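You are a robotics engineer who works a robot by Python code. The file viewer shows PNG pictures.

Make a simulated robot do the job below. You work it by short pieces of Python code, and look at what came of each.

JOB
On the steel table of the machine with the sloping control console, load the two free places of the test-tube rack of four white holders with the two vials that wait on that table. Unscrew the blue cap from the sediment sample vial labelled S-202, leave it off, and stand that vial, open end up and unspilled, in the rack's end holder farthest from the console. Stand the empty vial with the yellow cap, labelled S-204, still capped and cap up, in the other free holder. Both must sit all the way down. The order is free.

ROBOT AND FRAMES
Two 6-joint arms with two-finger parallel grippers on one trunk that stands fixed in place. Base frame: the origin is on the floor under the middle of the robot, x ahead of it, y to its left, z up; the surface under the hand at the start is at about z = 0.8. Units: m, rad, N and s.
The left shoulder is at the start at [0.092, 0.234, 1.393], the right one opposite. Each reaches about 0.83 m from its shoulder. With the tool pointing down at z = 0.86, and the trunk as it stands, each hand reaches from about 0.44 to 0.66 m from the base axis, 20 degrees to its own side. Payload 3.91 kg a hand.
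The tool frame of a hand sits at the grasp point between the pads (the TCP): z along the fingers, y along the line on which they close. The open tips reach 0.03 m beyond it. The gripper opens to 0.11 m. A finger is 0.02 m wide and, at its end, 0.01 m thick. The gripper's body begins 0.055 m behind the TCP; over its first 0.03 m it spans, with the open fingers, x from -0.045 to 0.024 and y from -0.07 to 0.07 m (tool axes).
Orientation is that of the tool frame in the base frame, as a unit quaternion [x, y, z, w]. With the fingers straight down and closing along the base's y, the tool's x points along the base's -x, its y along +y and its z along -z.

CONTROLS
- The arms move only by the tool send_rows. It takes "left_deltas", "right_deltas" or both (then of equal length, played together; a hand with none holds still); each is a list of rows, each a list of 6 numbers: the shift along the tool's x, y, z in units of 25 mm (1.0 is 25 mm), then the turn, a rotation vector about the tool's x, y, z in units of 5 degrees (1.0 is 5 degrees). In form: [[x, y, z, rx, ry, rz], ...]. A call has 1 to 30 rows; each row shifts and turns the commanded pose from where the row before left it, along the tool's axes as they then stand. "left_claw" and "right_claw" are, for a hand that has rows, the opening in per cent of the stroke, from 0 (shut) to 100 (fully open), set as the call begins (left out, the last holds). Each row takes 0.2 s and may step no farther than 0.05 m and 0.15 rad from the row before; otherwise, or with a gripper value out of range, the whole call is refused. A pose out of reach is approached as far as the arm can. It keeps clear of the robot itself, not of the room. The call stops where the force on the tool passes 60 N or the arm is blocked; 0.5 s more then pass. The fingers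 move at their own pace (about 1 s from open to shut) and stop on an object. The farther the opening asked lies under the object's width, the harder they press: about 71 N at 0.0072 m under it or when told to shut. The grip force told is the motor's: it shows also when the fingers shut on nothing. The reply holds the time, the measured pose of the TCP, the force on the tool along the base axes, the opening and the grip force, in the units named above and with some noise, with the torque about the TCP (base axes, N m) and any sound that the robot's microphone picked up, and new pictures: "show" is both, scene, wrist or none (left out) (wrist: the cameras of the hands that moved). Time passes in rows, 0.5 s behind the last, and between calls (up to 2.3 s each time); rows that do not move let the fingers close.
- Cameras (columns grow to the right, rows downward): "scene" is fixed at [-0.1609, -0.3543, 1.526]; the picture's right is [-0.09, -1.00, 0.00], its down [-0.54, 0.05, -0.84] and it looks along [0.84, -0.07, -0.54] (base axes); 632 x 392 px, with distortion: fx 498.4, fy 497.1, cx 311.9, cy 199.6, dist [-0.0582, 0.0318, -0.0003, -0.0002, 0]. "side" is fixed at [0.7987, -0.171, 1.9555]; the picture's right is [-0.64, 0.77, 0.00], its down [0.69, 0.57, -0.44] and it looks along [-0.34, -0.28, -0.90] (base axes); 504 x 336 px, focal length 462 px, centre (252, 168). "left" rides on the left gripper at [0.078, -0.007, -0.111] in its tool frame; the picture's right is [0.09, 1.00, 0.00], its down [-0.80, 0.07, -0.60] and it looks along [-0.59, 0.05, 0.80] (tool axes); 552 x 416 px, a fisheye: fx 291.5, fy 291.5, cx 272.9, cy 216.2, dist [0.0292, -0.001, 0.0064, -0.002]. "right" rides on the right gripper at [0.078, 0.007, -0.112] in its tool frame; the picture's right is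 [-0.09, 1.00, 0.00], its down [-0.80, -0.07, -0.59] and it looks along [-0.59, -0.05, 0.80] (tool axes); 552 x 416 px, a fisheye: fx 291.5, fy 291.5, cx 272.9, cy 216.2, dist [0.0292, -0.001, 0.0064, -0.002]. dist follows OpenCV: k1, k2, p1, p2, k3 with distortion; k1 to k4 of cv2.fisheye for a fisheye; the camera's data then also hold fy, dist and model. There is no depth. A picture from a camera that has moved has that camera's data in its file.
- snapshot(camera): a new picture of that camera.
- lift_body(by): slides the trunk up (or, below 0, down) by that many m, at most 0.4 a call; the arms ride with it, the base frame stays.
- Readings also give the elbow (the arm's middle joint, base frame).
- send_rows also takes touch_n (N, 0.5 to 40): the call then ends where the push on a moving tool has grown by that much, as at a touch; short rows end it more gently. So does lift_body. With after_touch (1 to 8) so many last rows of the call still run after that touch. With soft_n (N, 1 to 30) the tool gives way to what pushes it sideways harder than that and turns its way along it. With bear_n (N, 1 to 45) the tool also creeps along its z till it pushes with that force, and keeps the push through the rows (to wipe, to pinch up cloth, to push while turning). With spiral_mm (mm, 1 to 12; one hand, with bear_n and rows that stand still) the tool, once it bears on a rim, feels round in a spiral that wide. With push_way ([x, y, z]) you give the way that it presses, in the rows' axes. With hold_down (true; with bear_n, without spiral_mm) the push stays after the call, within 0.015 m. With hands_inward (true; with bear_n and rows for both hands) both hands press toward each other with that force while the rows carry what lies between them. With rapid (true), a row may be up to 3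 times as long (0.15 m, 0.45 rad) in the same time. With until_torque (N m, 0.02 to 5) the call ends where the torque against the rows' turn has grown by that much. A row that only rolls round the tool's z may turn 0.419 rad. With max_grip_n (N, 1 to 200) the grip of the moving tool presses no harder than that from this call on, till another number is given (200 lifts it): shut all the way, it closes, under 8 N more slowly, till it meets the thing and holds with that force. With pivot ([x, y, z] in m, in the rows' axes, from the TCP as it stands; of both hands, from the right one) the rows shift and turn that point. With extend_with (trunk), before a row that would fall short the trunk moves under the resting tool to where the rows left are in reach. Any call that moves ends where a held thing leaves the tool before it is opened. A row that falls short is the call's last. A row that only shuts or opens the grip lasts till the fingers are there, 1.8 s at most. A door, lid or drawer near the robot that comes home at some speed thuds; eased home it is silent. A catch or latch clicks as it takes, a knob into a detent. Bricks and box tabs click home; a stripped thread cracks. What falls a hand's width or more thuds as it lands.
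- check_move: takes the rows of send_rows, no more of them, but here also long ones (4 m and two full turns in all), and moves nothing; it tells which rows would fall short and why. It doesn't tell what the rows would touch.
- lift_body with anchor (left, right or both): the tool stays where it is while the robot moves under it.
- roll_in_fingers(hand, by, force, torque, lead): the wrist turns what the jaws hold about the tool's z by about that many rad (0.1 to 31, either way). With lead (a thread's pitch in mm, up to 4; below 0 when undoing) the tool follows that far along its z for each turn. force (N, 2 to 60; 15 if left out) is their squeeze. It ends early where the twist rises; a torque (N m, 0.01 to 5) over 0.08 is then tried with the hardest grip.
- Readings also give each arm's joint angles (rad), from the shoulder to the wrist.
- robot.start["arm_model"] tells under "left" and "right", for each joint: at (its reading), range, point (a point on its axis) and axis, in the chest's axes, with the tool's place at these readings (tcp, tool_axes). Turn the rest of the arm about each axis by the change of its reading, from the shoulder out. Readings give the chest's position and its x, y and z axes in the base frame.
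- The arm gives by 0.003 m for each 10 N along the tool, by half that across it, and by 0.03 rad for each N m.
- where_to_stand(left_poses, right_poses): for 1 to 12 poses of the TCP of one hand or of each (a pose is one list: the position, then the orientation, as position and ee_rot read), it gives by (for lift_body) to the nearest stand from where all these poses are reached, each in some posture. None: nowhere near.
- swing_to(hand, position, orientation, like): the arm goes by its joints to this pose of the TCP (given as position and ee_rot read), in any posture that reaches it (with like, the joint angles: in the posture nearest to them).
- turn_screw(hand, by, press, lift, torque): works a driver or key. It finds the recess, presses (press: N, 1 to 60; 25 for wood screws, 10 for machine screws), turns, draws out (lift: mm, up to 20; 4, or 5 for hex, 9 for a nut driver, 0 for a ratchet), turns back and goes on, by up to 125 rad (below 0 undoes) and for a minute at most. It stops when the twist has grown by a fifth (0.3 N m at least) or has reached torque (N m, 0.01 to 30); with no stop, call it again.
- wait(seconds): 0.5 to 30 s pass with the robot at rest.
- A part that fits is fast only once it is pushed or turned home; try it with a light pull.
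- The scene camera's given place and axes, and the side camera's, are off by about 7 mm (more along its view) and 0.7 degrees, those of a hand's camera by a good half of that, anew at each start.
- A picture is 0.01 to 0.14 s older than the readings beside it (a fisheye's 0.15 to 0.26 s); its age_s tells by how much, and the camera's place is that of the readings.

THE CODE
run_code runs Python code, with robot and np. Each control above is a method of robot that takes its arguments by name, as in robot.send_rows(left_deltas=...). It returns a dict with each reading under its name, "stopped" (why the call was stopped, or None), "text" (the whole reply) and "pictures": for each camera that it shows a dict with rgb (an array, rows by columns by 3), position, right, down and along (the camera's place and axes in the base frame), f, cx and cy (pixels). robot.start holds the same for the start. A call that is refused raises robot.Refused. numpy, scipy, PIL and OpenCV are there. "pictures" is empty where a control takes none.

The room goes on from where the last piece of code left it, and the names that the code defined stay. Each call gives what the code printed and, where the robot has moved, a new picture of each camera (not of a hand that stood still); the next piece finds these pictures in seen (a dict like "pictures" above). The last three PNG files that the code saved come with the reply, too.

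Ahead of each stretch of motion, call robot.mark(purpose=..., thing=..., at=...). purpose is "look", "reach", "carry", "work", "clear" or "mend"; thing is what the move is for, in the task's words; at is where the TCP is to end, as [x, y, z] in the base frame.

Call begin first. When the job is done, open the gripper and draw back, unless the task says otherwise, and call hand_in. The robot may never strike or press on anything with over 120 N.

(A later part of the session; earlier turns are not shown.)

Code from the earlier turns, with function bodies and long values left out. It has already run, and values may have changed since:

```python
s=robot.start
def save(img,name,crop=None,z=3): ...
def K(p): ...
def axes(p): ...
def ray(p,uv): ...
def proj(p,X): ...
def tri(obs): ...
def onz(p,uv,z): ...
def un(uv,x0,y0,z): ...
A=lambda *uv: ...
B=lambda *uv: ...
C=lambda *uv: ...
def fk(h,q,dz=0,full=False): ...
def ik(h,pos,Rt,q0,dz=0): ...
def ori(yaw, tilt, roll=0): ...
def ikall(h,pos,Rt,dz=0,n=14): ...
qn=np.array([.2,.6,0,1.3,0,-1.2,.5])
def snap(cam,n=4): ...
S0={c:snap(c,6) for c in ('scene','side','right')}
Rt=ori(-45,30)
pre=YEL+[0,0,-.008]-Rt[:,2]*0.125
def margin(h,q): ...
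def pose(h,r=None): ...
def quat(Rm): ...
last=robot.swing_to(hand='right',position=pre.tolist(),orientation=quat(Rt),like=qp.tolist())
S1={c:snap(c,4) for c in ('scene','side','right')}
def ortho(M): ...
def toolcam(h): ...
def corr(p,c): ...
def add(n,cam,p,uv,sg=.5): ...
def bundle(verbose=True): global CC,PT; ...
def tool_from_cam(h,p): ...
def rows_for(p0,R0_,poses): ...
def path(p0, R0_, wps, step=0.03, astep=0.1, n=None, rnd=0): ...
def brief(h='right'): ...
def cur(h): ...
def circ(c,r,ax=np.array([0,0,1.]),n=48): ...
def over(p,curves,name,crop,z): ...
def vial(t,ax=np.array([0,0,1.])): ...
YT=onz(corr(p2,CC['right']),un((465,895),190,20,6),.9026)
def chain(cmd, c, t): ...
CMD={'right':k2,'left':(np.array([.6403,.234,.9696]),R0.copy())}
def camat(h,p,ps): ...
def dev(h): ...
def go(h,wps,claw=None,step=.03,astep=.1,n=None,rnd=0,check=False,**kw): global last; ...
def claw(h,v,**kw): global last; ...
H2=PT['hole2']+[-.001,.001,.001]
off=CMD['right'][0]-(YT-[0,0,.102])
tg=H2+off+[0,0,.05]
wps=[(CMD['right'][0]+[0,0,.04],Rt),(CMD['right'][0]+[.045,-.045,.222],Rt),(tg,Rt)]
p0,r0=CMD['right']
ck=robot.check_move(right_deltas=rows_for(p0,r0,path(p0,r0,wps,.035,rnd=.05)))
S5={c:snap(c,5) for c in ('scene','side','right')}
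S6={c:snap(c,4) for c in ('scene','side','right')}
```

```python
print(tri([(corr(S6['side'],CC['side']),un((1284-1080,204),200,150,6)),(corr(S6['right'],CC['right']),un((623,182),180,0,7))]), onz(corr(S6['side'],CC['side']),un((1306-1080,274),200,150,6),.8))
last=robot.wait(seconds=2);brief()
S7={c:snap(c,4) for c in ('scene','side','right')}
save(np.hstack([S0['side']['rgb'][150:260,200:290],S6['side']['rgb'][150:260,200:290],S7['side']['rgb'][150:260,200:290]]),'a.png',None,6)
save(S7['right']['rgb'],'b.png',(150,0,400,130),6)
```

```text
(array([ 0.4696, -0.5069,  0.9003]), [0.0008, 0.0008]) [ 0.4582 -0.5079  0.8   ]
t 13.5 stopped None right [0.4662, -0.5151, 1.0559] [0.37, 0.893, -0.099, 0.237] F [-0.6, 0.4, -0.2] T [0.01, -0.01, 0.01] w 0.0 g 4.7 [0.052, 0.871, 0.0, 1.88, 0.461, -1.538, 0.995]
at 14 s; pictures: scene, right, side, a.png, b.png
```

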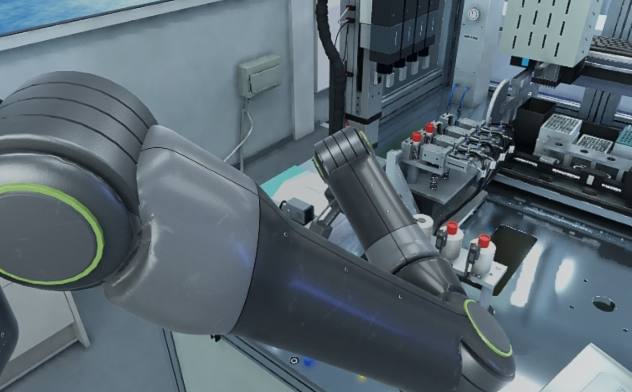

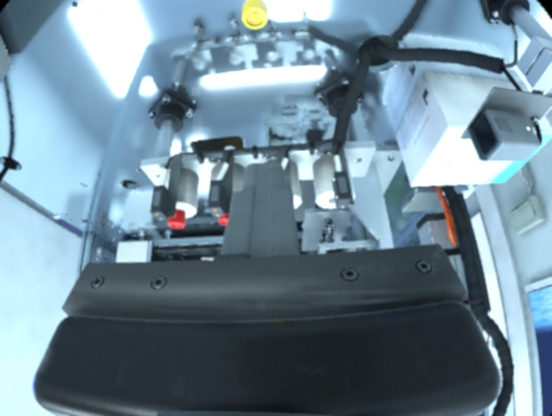

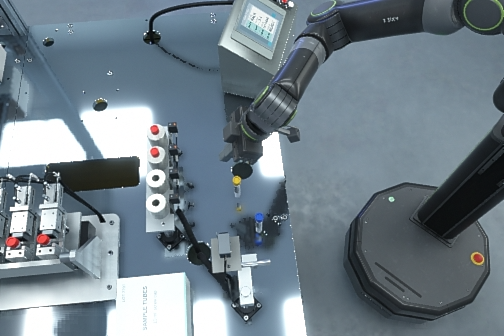

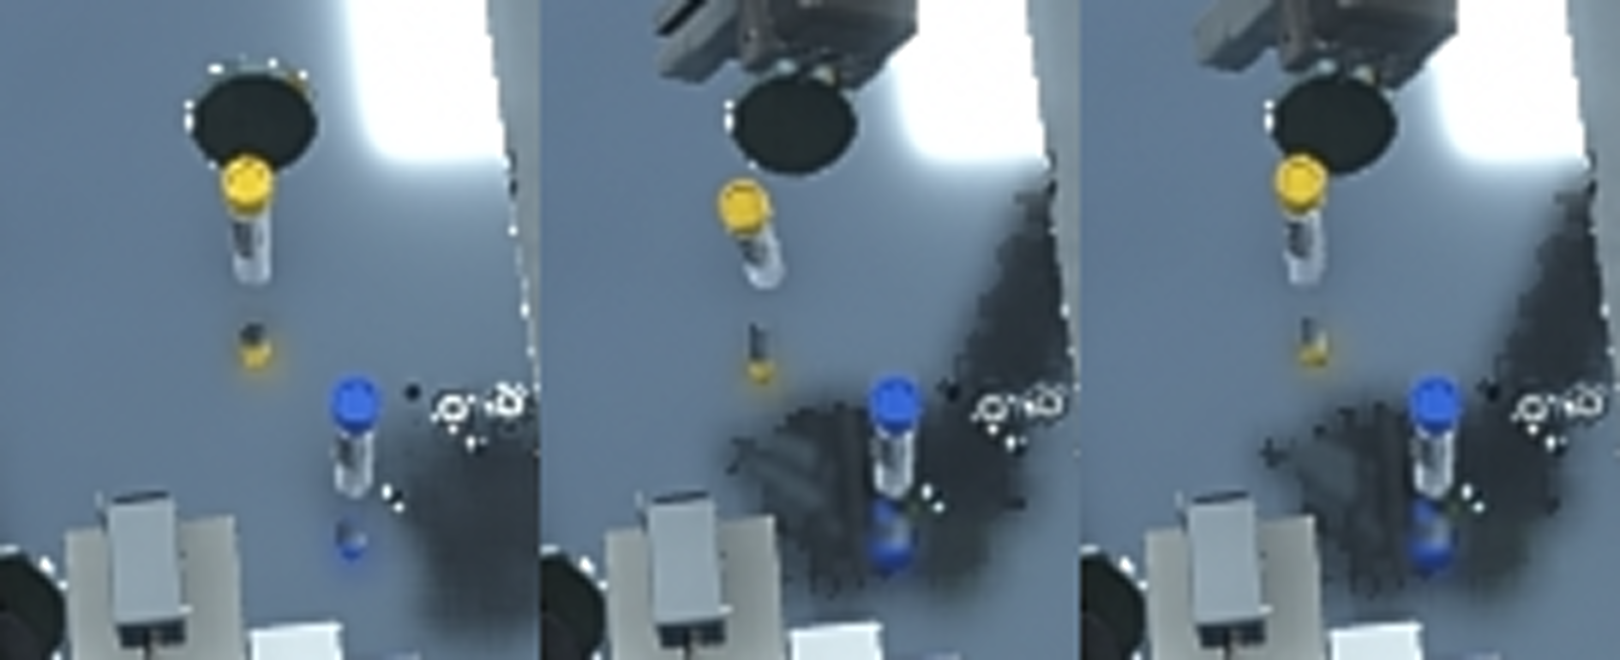

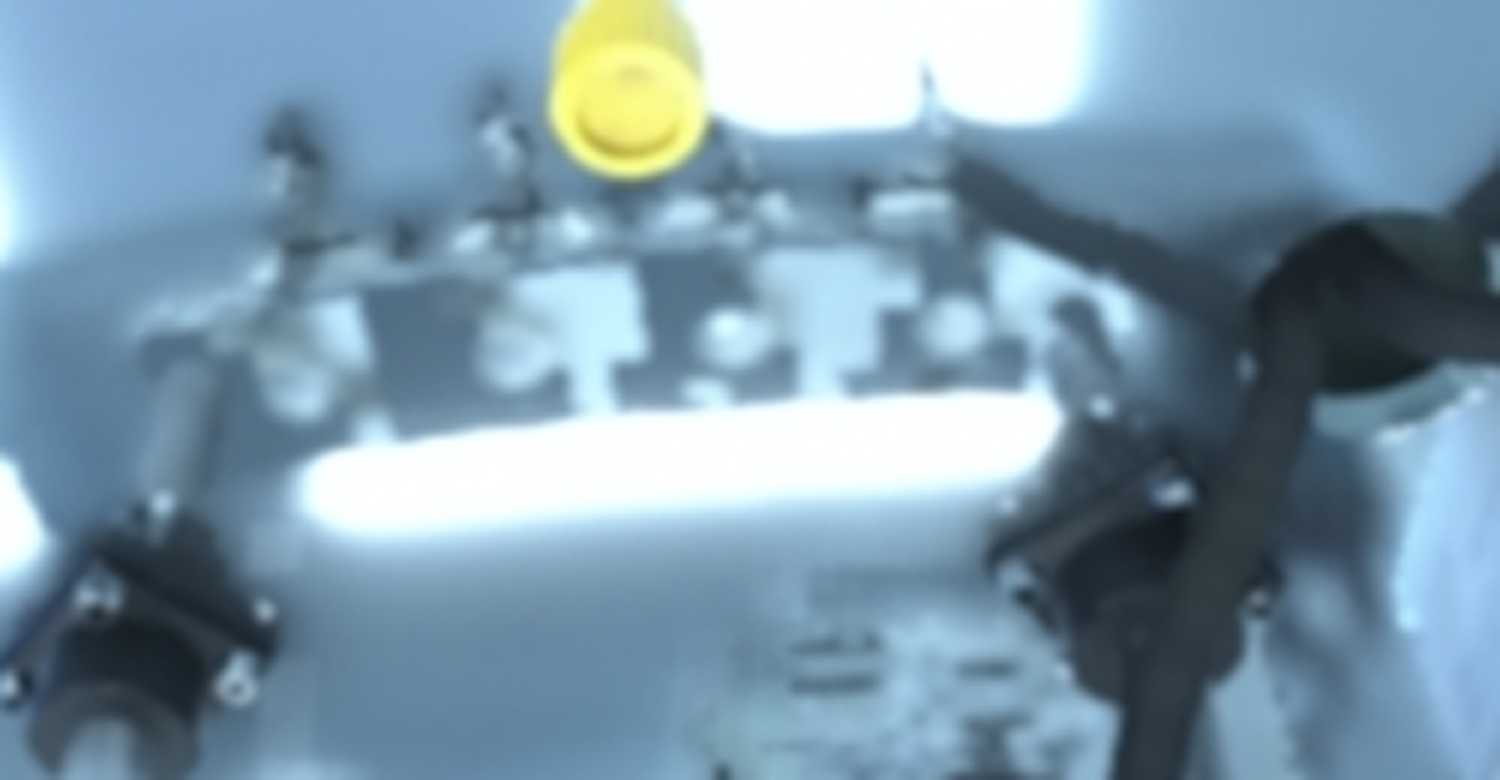

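```python
def seg(a,b,n=12): return np.linspace(a,b,n)
def fingers(ps,w):
    out=[]
    for sg in (-1,1):
        c=[np.array([x,sg*(w/2+t),.03]) for x,t in ((.01,0),(.01,.01),(-.01,.01),(-.01,0))]
        for i in range(4):
            out.append(seg(c[i],c[(i+1)%4]));out.append(seg(c[i],c[i]-[0,0,.03]))
    return [ps[0]+o@ps[1].T for o in out]
k7=cur('right')
over(corr(S7['side'],CC['side']),fingers(k7,0),'a.png',(205,100,305,200),11)
over(corr(S1['side'],CC['side']),fingers((pre,Rt),.11),'b.png',(240,105,340,200),11)
over(corr(S0['side'],CC['side']),fingers(pose('right',s),.11),'c.png',(260,55,360,150),11)
```

```text
at 14 s; pictures: a.png, b.png, c.png
```

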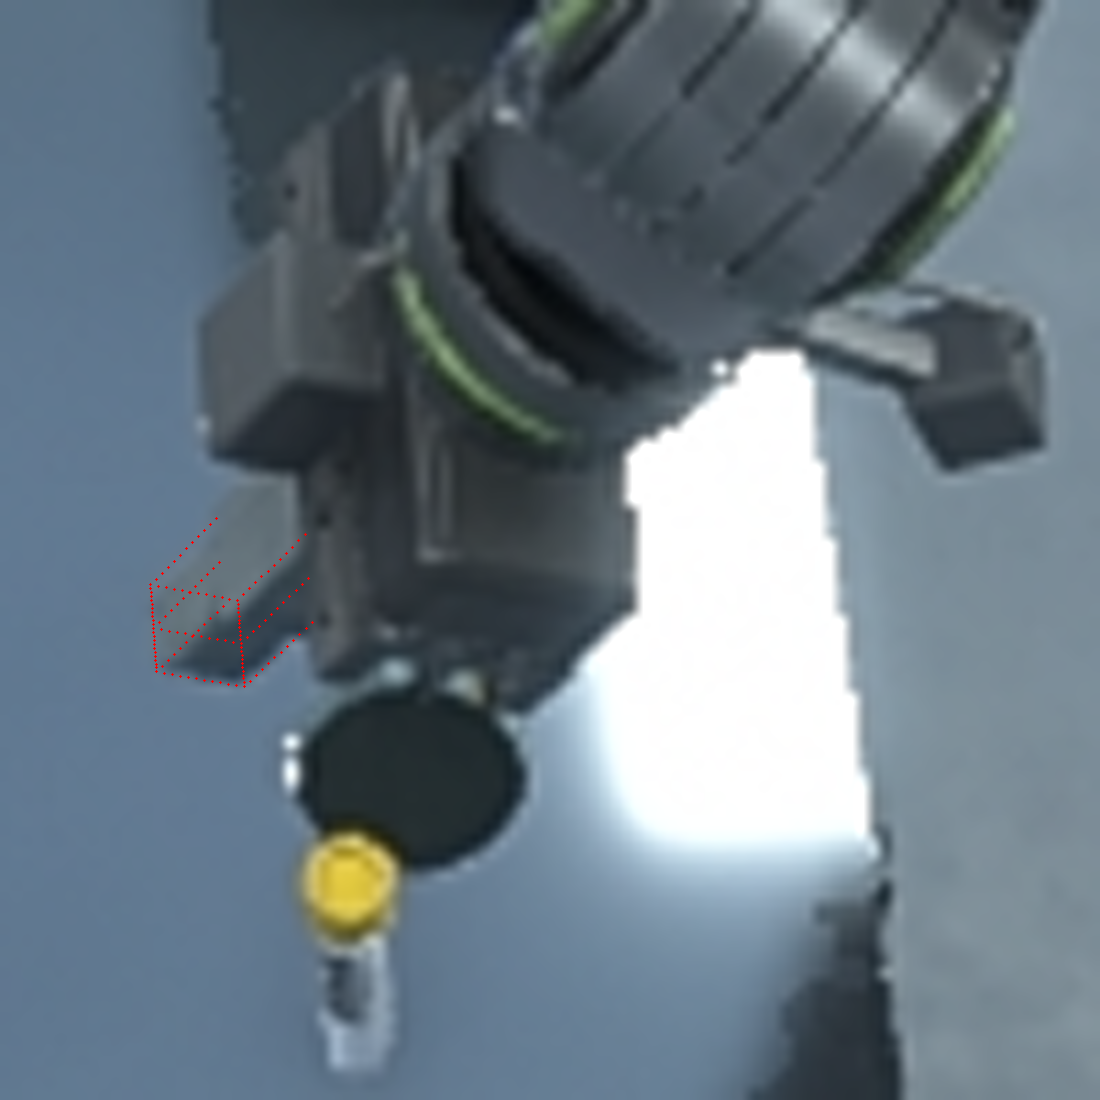

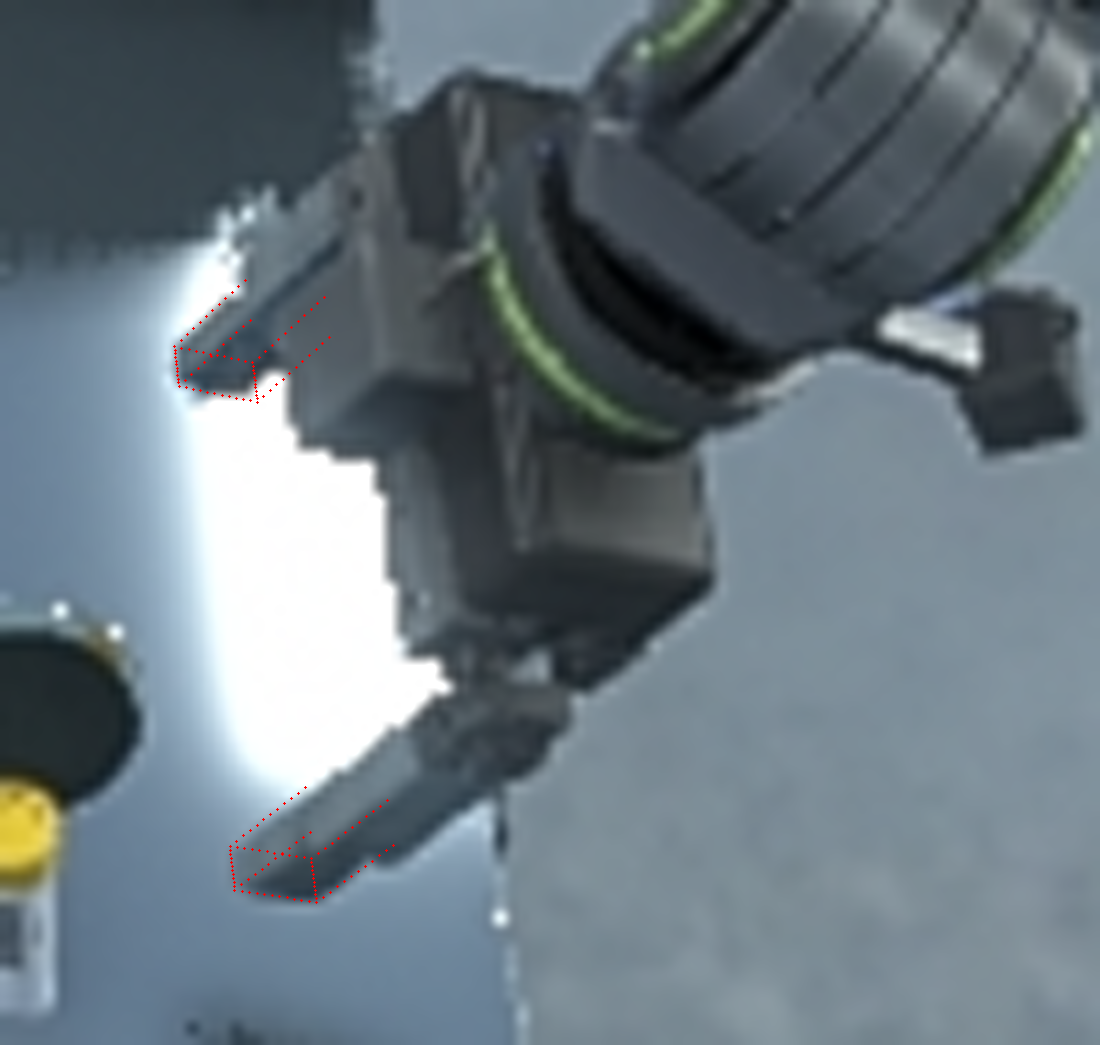

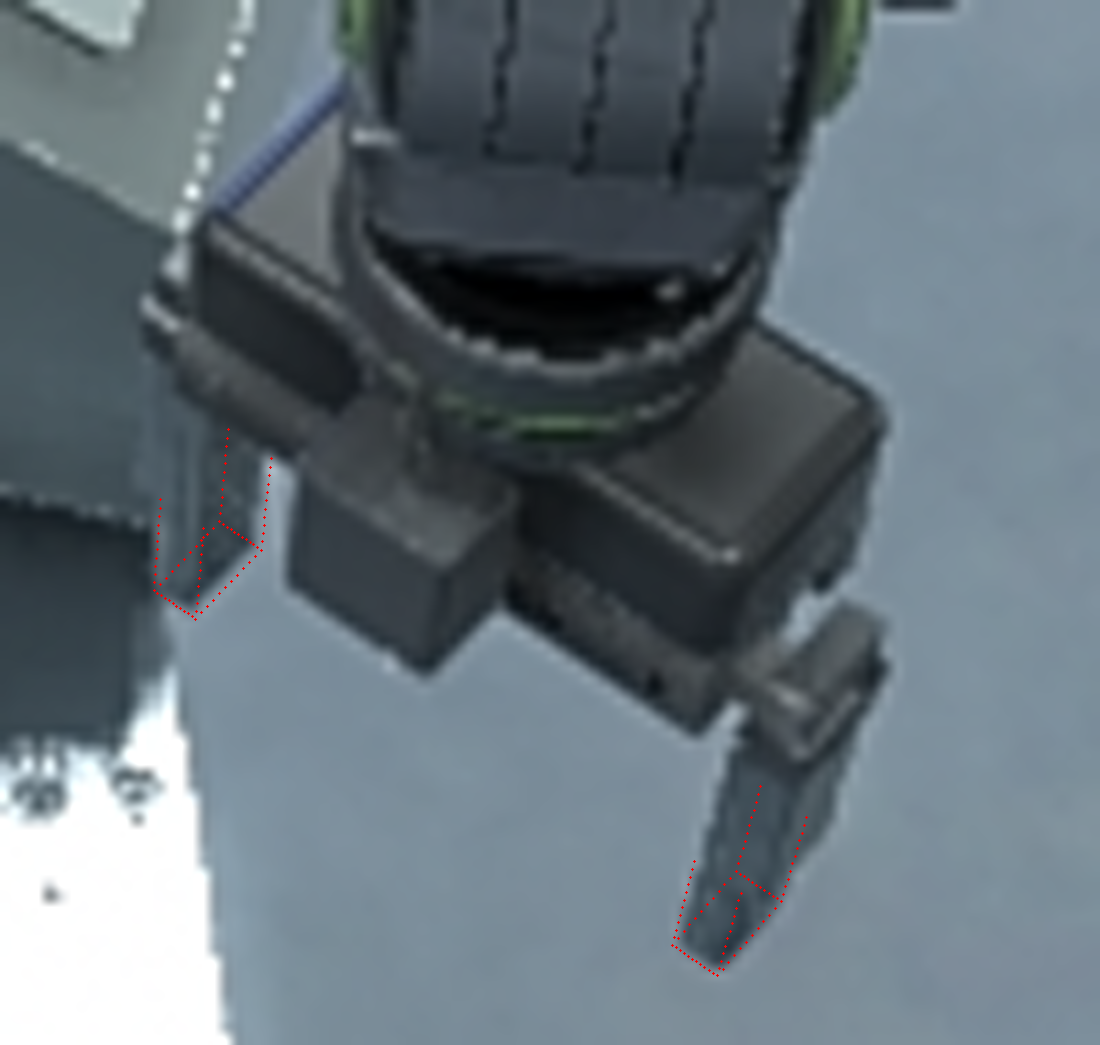

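```python
CMD['right']=(np.array([.4661,-.5152,1.0556]),Rt)
Y2,e=tri([(corr(S7['side'],CC['side']),un((1301-1080,178),200,150,6)),(corr(S7['right'],CC['right']),un((629,110),150,0,6))]);print(Y2,e,onz(corr(S7['side'],CC['side']),un((1306-1080,268),200,150,6),.798))
Y2[2]=.901
robot.mark(purpose='mend',thing='empty vial with the yellow cap, S-204',at=(Y2-[0,0,.008]-Rt[:,2]*.008).tolist())
go('right',[(Y2-[0,0,.008]-Rt[:,2]*.008+[0,0,.05],Rt)],claw=42,step=.022)
p8=snap('right',4);s8=snap('side',4);k8=CMD['right']
over(corr(camat('right',p8,k8),CC['right']),vial(Y2),'a.png',(190,0,360,200),6)
over(corr(s8,CC['side']),fingers(k8,.046)+vial(Y2),'b.png',(205,130,305,230),11)
```

```text
[ 0.4565 -0.5084  0.9016] [0.0005, 0.0005] [ 0.4554 -0.5104  0.798 ]
t 15.3 stopped None right [0.456, -0.5051, 0.9503] [0.37, 0.892, -0.1, 0.238] F [0.6, 1.1, 0.7] T [0.02, 0.0, 0.02] w 0.0464 g 0.2 [-0.017, 0.646, 0.0, 1.698, 0.244, -1.312, 0.897]
  > right joints allow a turn about the tool's z of: [2.094, -3.84]
  reading-cmd mm [ 1.  -0.7  1.9] deg [-0.08  0.06 -0.09]
at 15 s; pictures: scene, right, side, a.png, b.png
```

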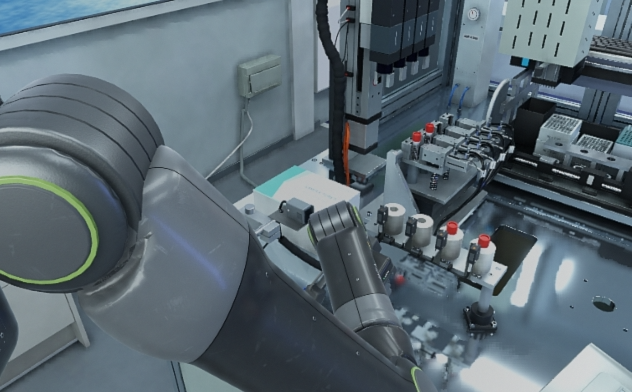

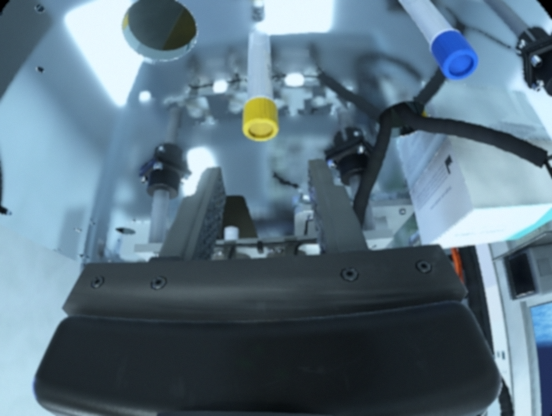

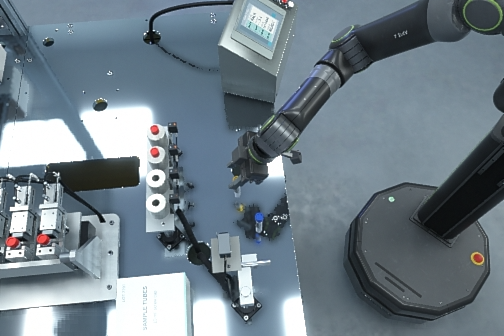

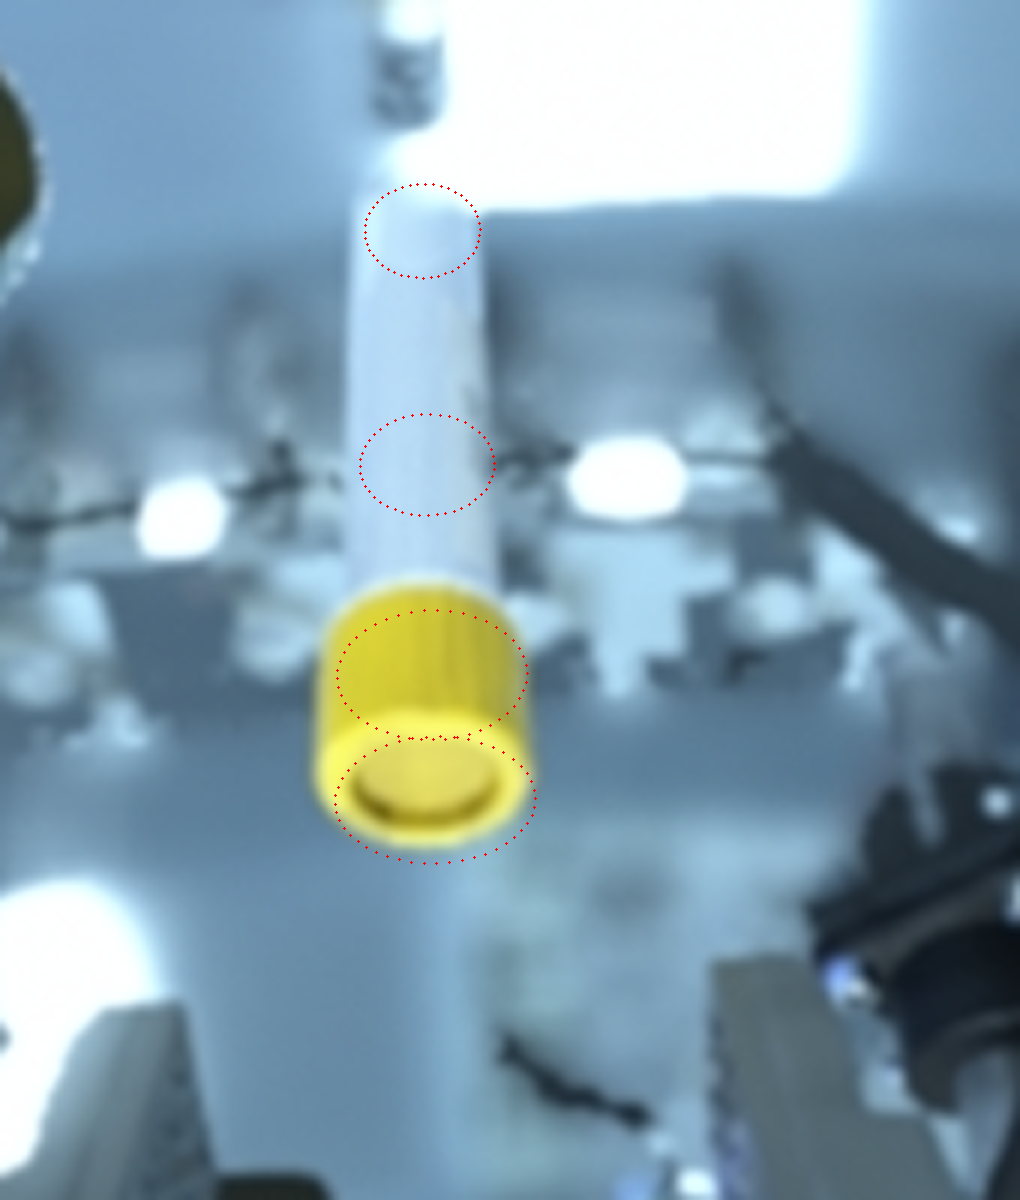

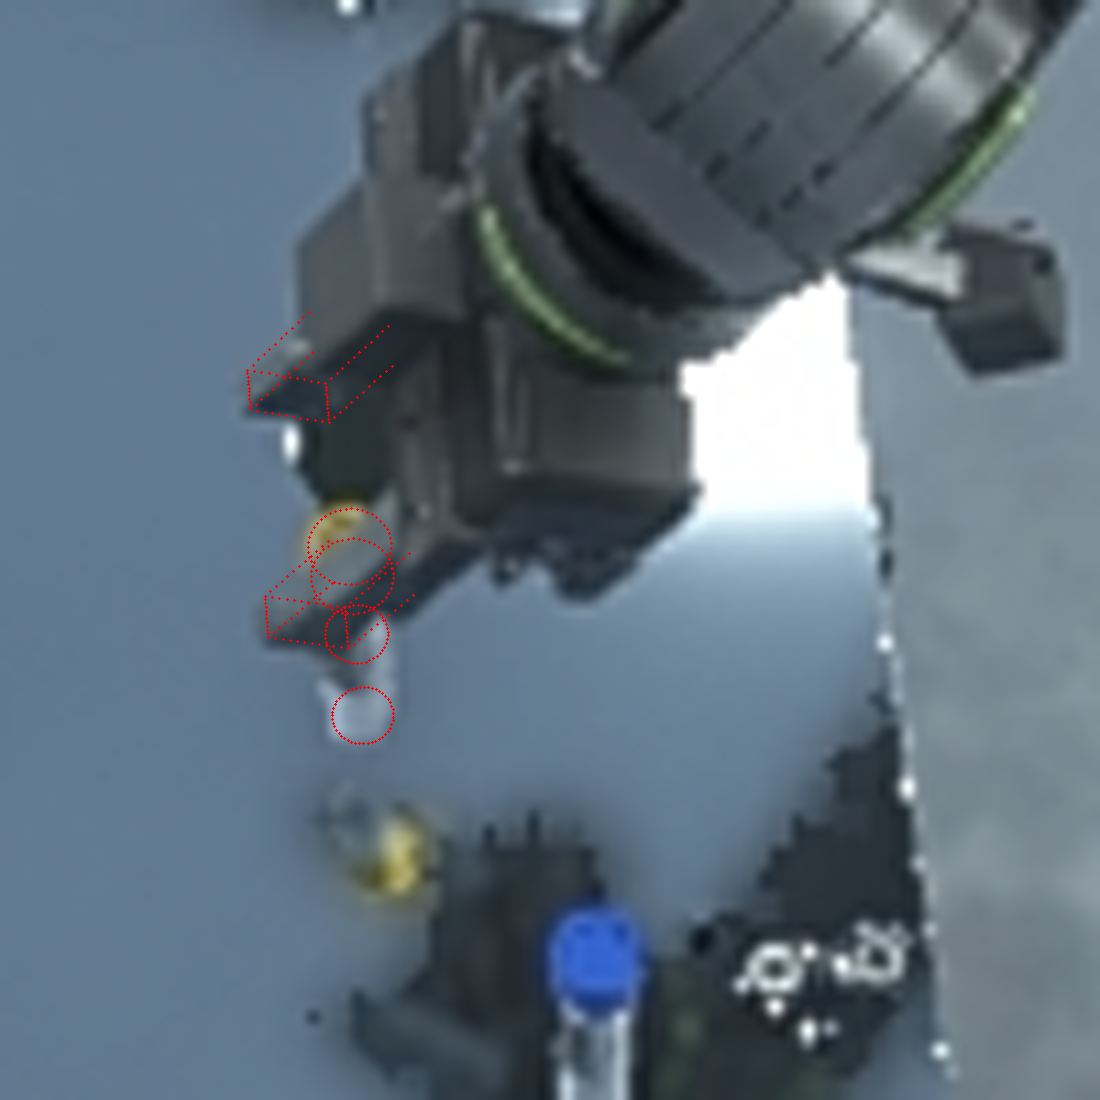

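```python
Y3=onz(corr(camat('right',p8,k8),CC['right']),un((424,779),190,0,6),.8995);print(Y3)
go('right',[(Y3-[0,0,.008]-Rt[:,2]*.007,Rt)],step=.016)
p9=snap('right',4);k9=CMD['right']
tcR=corr(toolcam('right'),CC['right'])
over(corr(camat('right',p9,k9),CC['right']),vial(Y3)+fingers(k9,.046),'a.png',(190,50,360,250),6)
s9=snap('side',4)
over(corr(s9,CC['side']),fingers(k9,.046)+vial(Y3),'b.png',(205,130,305,230),11)
```

```text
[ 0.4547 -0.5077  0.8995]
t 16.7 stopped None right [0.4533, -0.5043, 0.8984] [0.371, 0.892, -0.1, 0.238] F [-0.1, -0.7, -0.1] T [-0.02, -0.02, -0.02] w 0.0464 g 0.0 [-0.019, 0.559, 0.0, 1.553, 0.169, -1.173, 0.86]
  > right joints allow a turn about the tool's z of: [2.094, -3.84]
  reading-cmd mm [0.7 1.  0.8] deg [-0.13  0.06 -0.11]
at 17 s; pictures: scene, right, side, a.png, b.png
```

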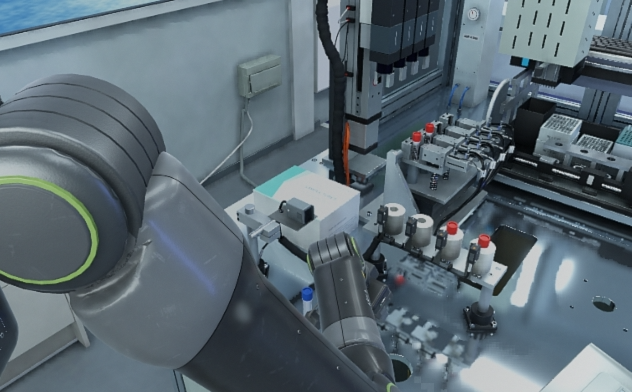

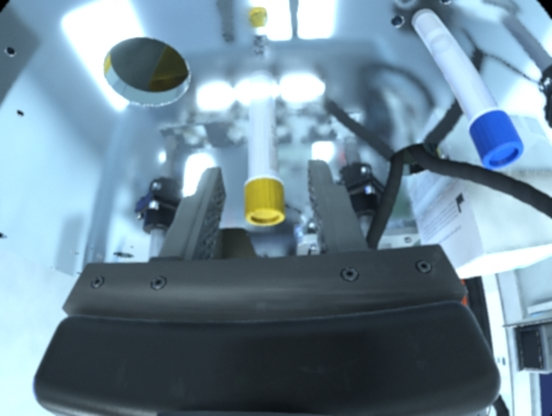

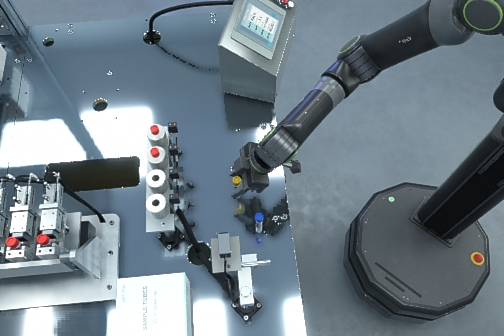

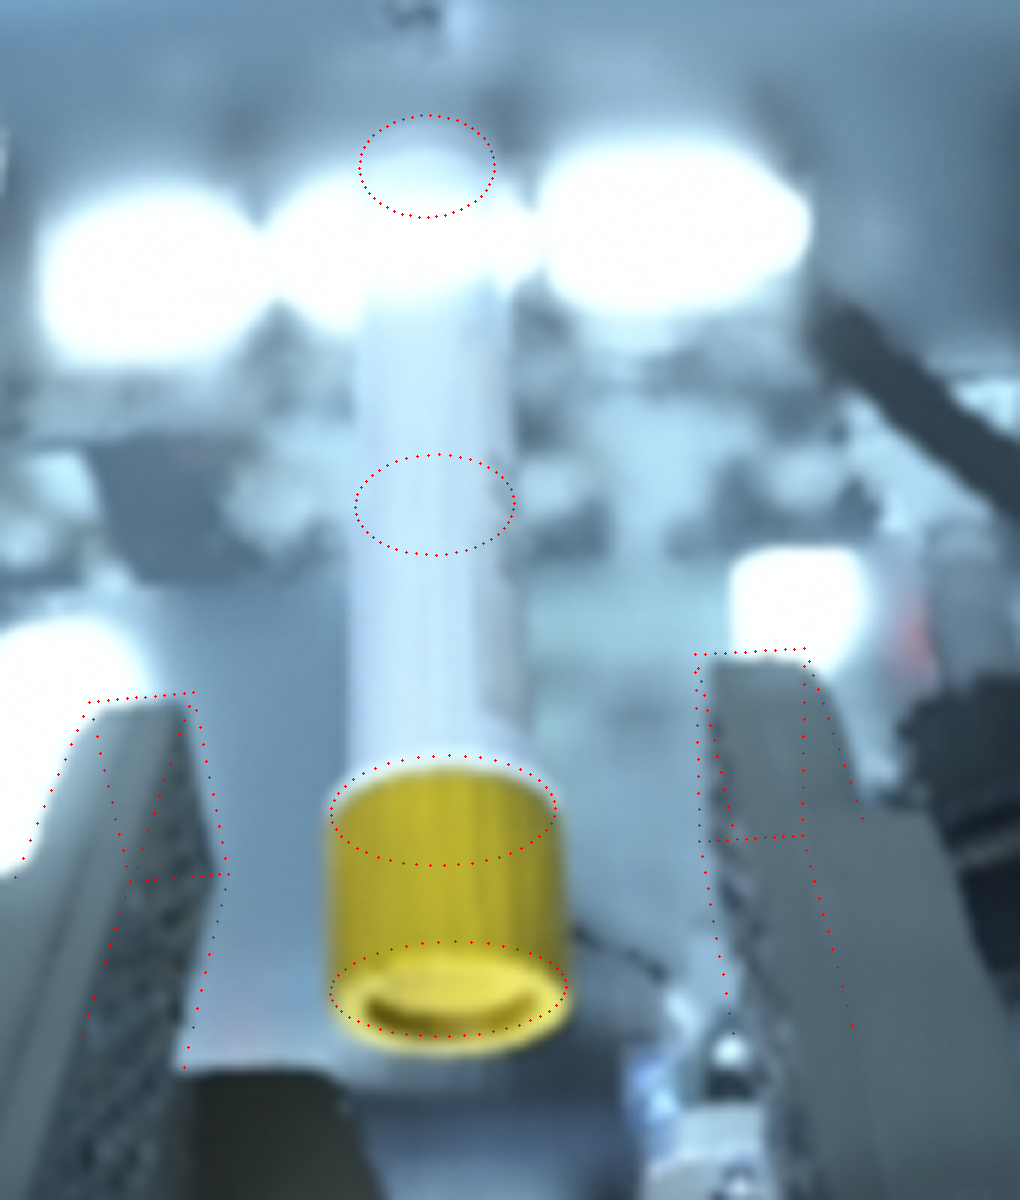

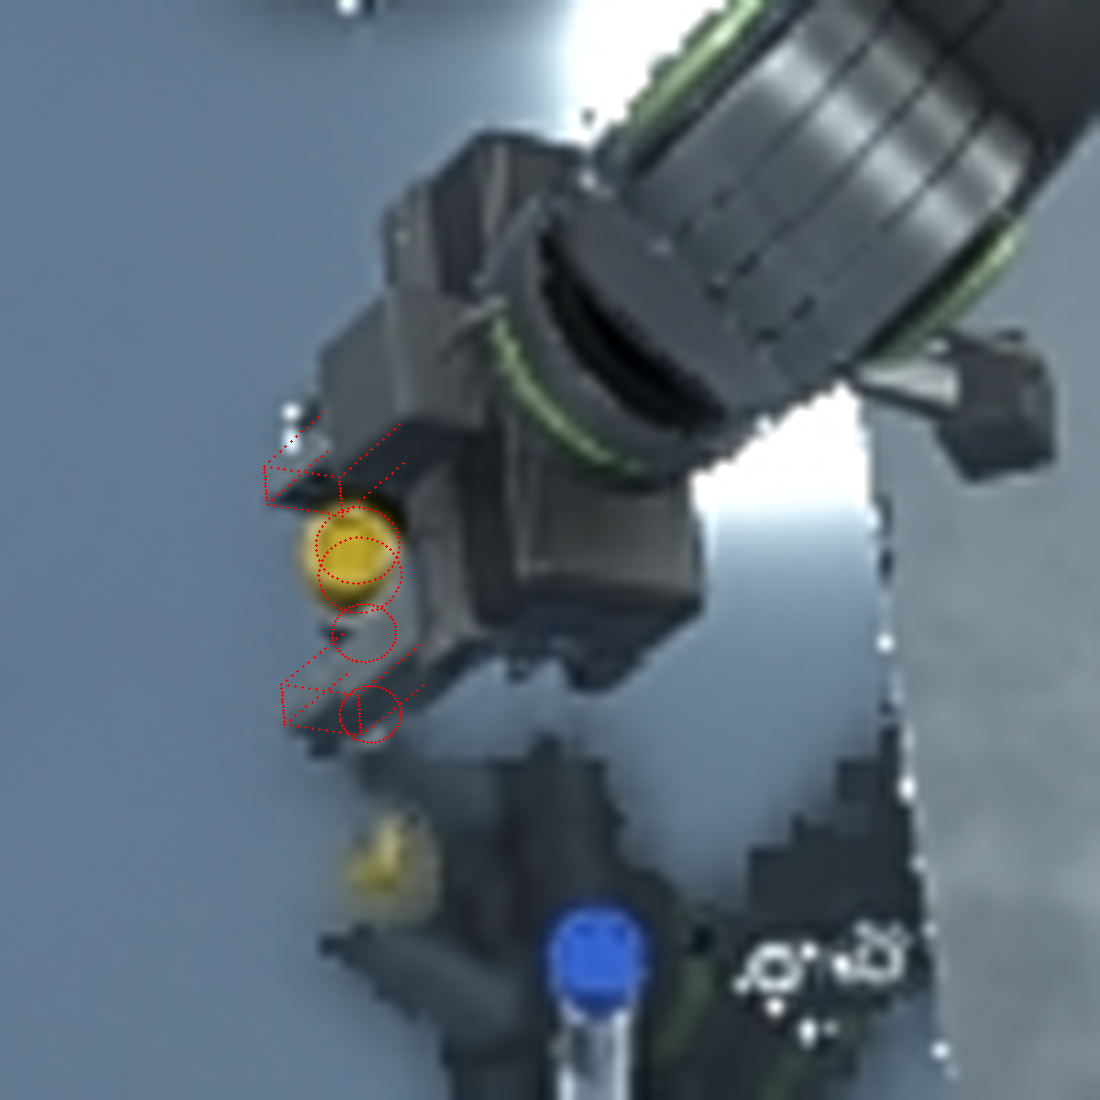

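```python
FW=np.array([1,-1,0])/2**.5;LAT=np.array([1,1,0])/2**.5
def shift_close(h,d,force,n=7):
    global last
    p0,r0=CMD[h];rows=rows_for(p0,r0,[(p0+d,r0)])+[[0]*6]*n
    last=robot.send_rows(**{h+'_deltas':rows,h+'_claw':0},max_grip_n=force);brief(h);CMD[h]=(p0+d,r0);dev(h)
shift_close('right',FW*.0022,18)
pa=snap('right',3);kg=CMD['right']
go('right',[(kg[0]+[0,0,.004],Rt)],n=2)
pb=snap('right',3)
save(np.hstack([x['rgb'][50:250,225:305] for x in (p9,pa,pb)]),'a.png',None,6)
```

```text
t 18.8 stopped None right [0.454, -0.5048, 0.8989] [0.371, 0.892, -0.1, 0.238] F [-0.8, 0.7, -0.4] T [0.04, 0.01, -0.01] w 0.0223 g 0.0 [-0.016, 0.562, 0.0, 1.55, 0.173, -1.173, 0.859]
  > right joints allow a turn about the tool's z of: [2.094, -3.84]
  reading-cmd mm [1.5 1.4 1.1] deg [-0.02  0.09 -0.15]
t 19.5 stopped None right [0.4551, -0.5071, 0.9014] [0.371, 0.892, -0.099, 0.238] F [0.0, -0.2, 0.4] T [-0.02, -0.04, 0.02] w 0.0194 g 19.1 [-0.016, 0.571, 0.0, 1.557, 0.182, -1.182, 0.86]
  > right joints allow a turn about the tool's z of: [2.094, -3.84]
  reading-cmd mm [ 0.5 -0.3  1.1] deg [-0.06  0.2  -0.14]
at 20 s; pictures: scene, right, side, a.png
```

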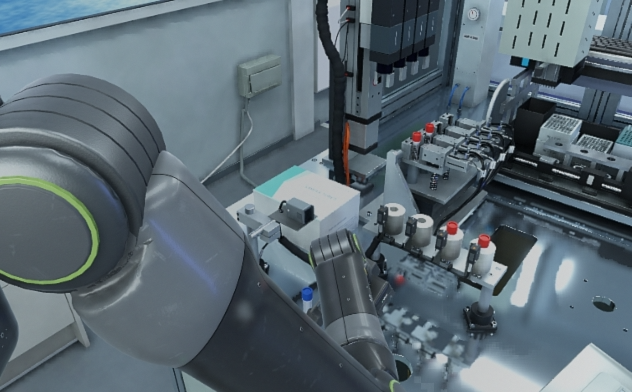

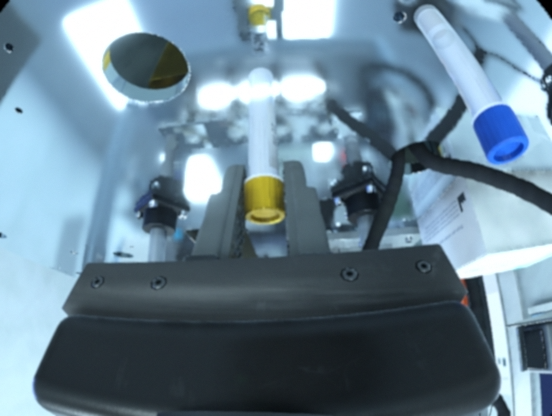

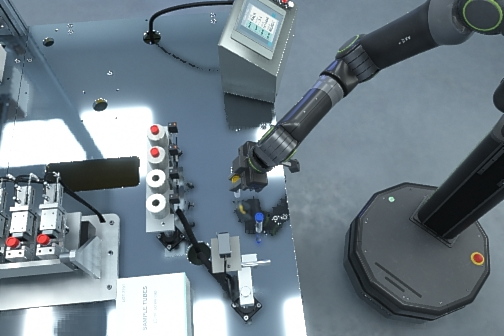

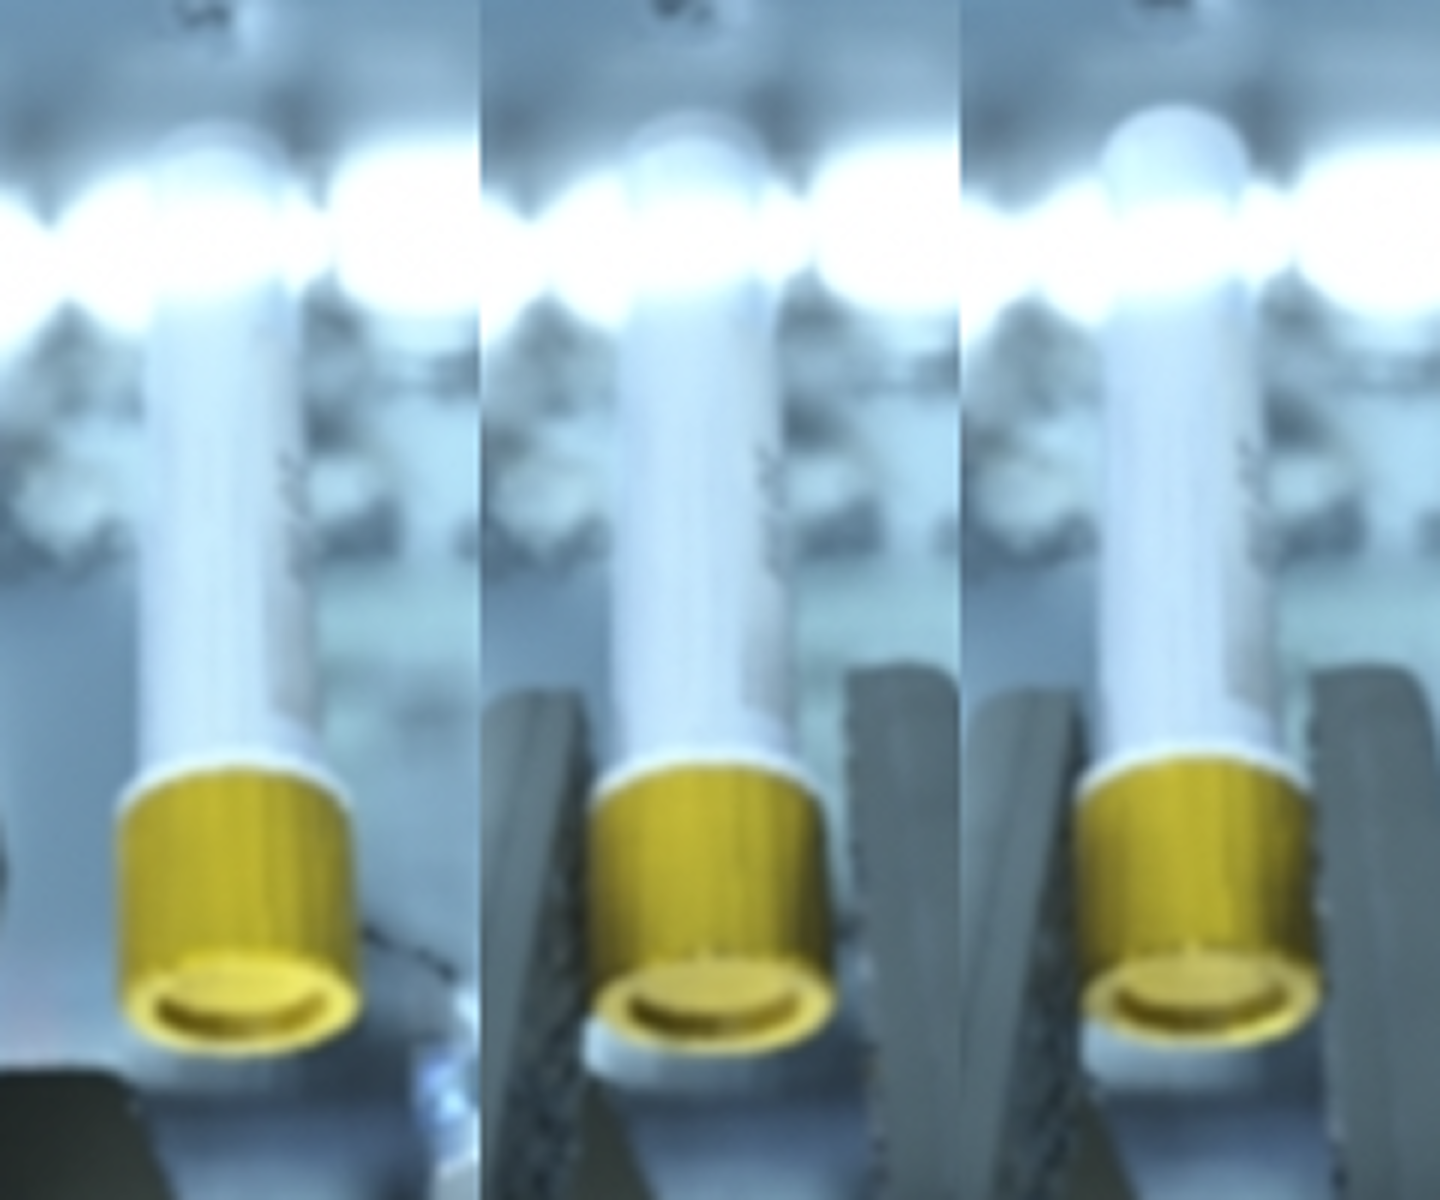

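```python
last=robot.wait(seconds=1.5);brief()
pc=snap('right',3)
save(np.hstack([x['rgb'][50:250,225:305] for x in (pb,pc)]),'a.png',None,6)
```

```text
t 21.0 stopped None right [0.455, -0.5073, 0.9012] [0.371, 0.892, -0.099, 0.238] F [-0.4, -0.3, 0.1] T [0.02, -0.02, 0.02] w 0.0194 g 18.8 [-0.014, 0.571, 0.0, 1.557, 0.182, -1.182, 0.86]
at 21 s; pictures: scene, side, a.png
```

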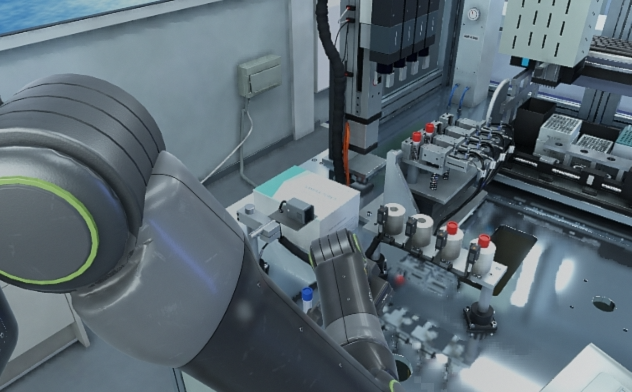

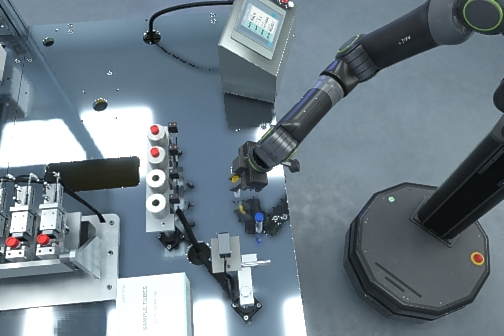

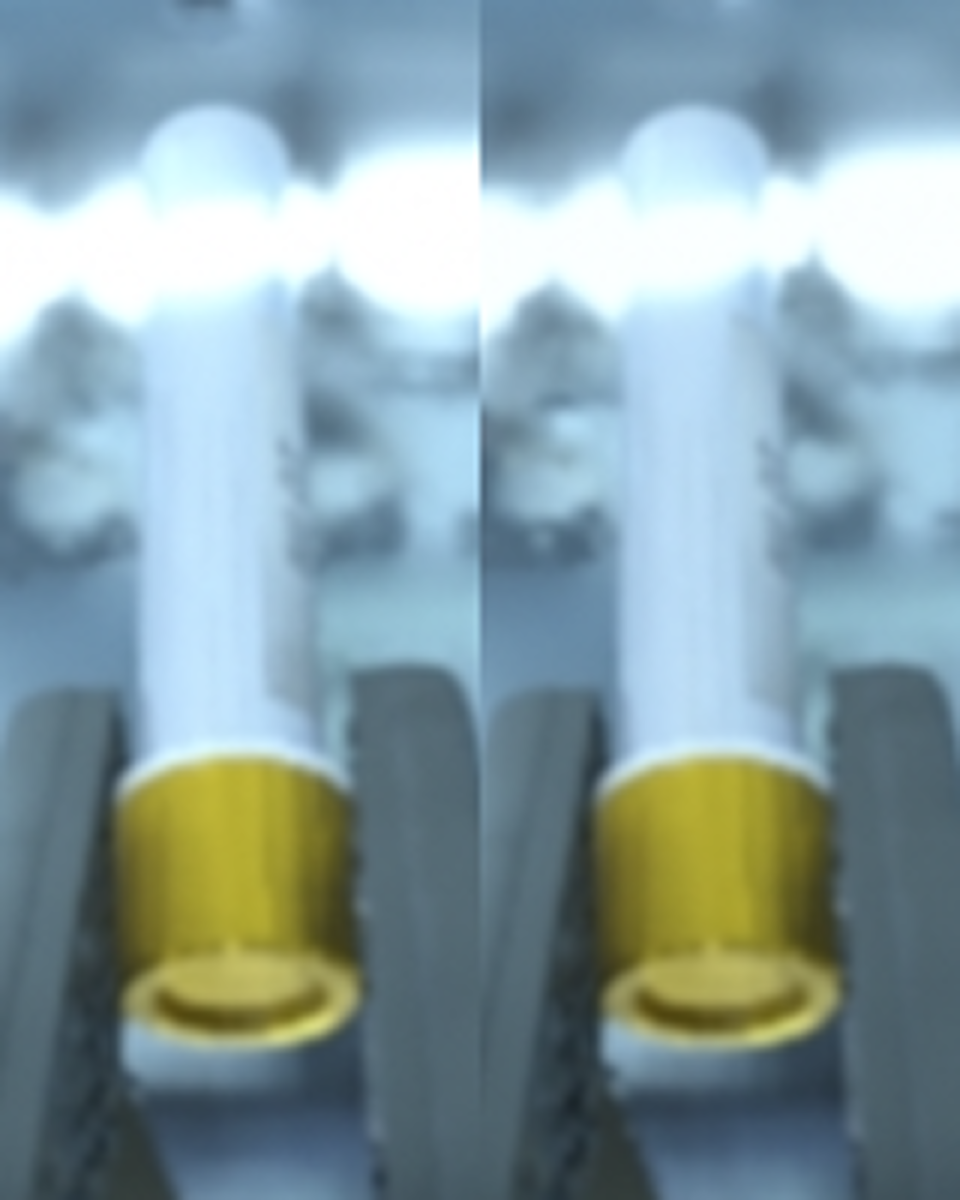

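```python
off=np.array([-.0024,.0024,.1005])
robot.mark(purpose='carry',thing='empty vial with the yellow cap, S-204',at=(H2+off-[0,0,.068]).tolist())
c=CMD['right'][0]
wps=[(c+[0,0,.04],Rt),(c+[.04,-.04,.218],Rt),(H2+off+[0,0,.045],Rt)]
go('right',wps,step=.028,rnd=.05)
S10={c:snap(c,5) for c in ('scene','side','right')};k10=CMD['right']
save(S10['right']['rgb'],'a.png',(140,0,390,230),5.5)
save(S10['scene']['rgb'],'b.png',(360,120,500,270),8)
save(S10['side']['rgb'],'c.png',(110,110,220,240),9)
```

```text
t 24.9 stopped None right [0.5937, -0.6354, 1.114] [0.372, 0.892, -0.101, 0.236] F [-0.3, -0.3, -0.1] T [0.02, 0.04, -0.03] w 0.0194 g 18.7 [0.529, 0.909, 0.0, 1.176, 0.529, -1.393, 0.592]
  > right joints allow a turn about the tool's z of: [2.269, -3.491]
  reading-cmd mm [ 0.9 -2.6  1.1] deg [-0.04  0.26 -0.16]
at 25 s; pictures: scene, right, side, a.png, b.png, c.png
```

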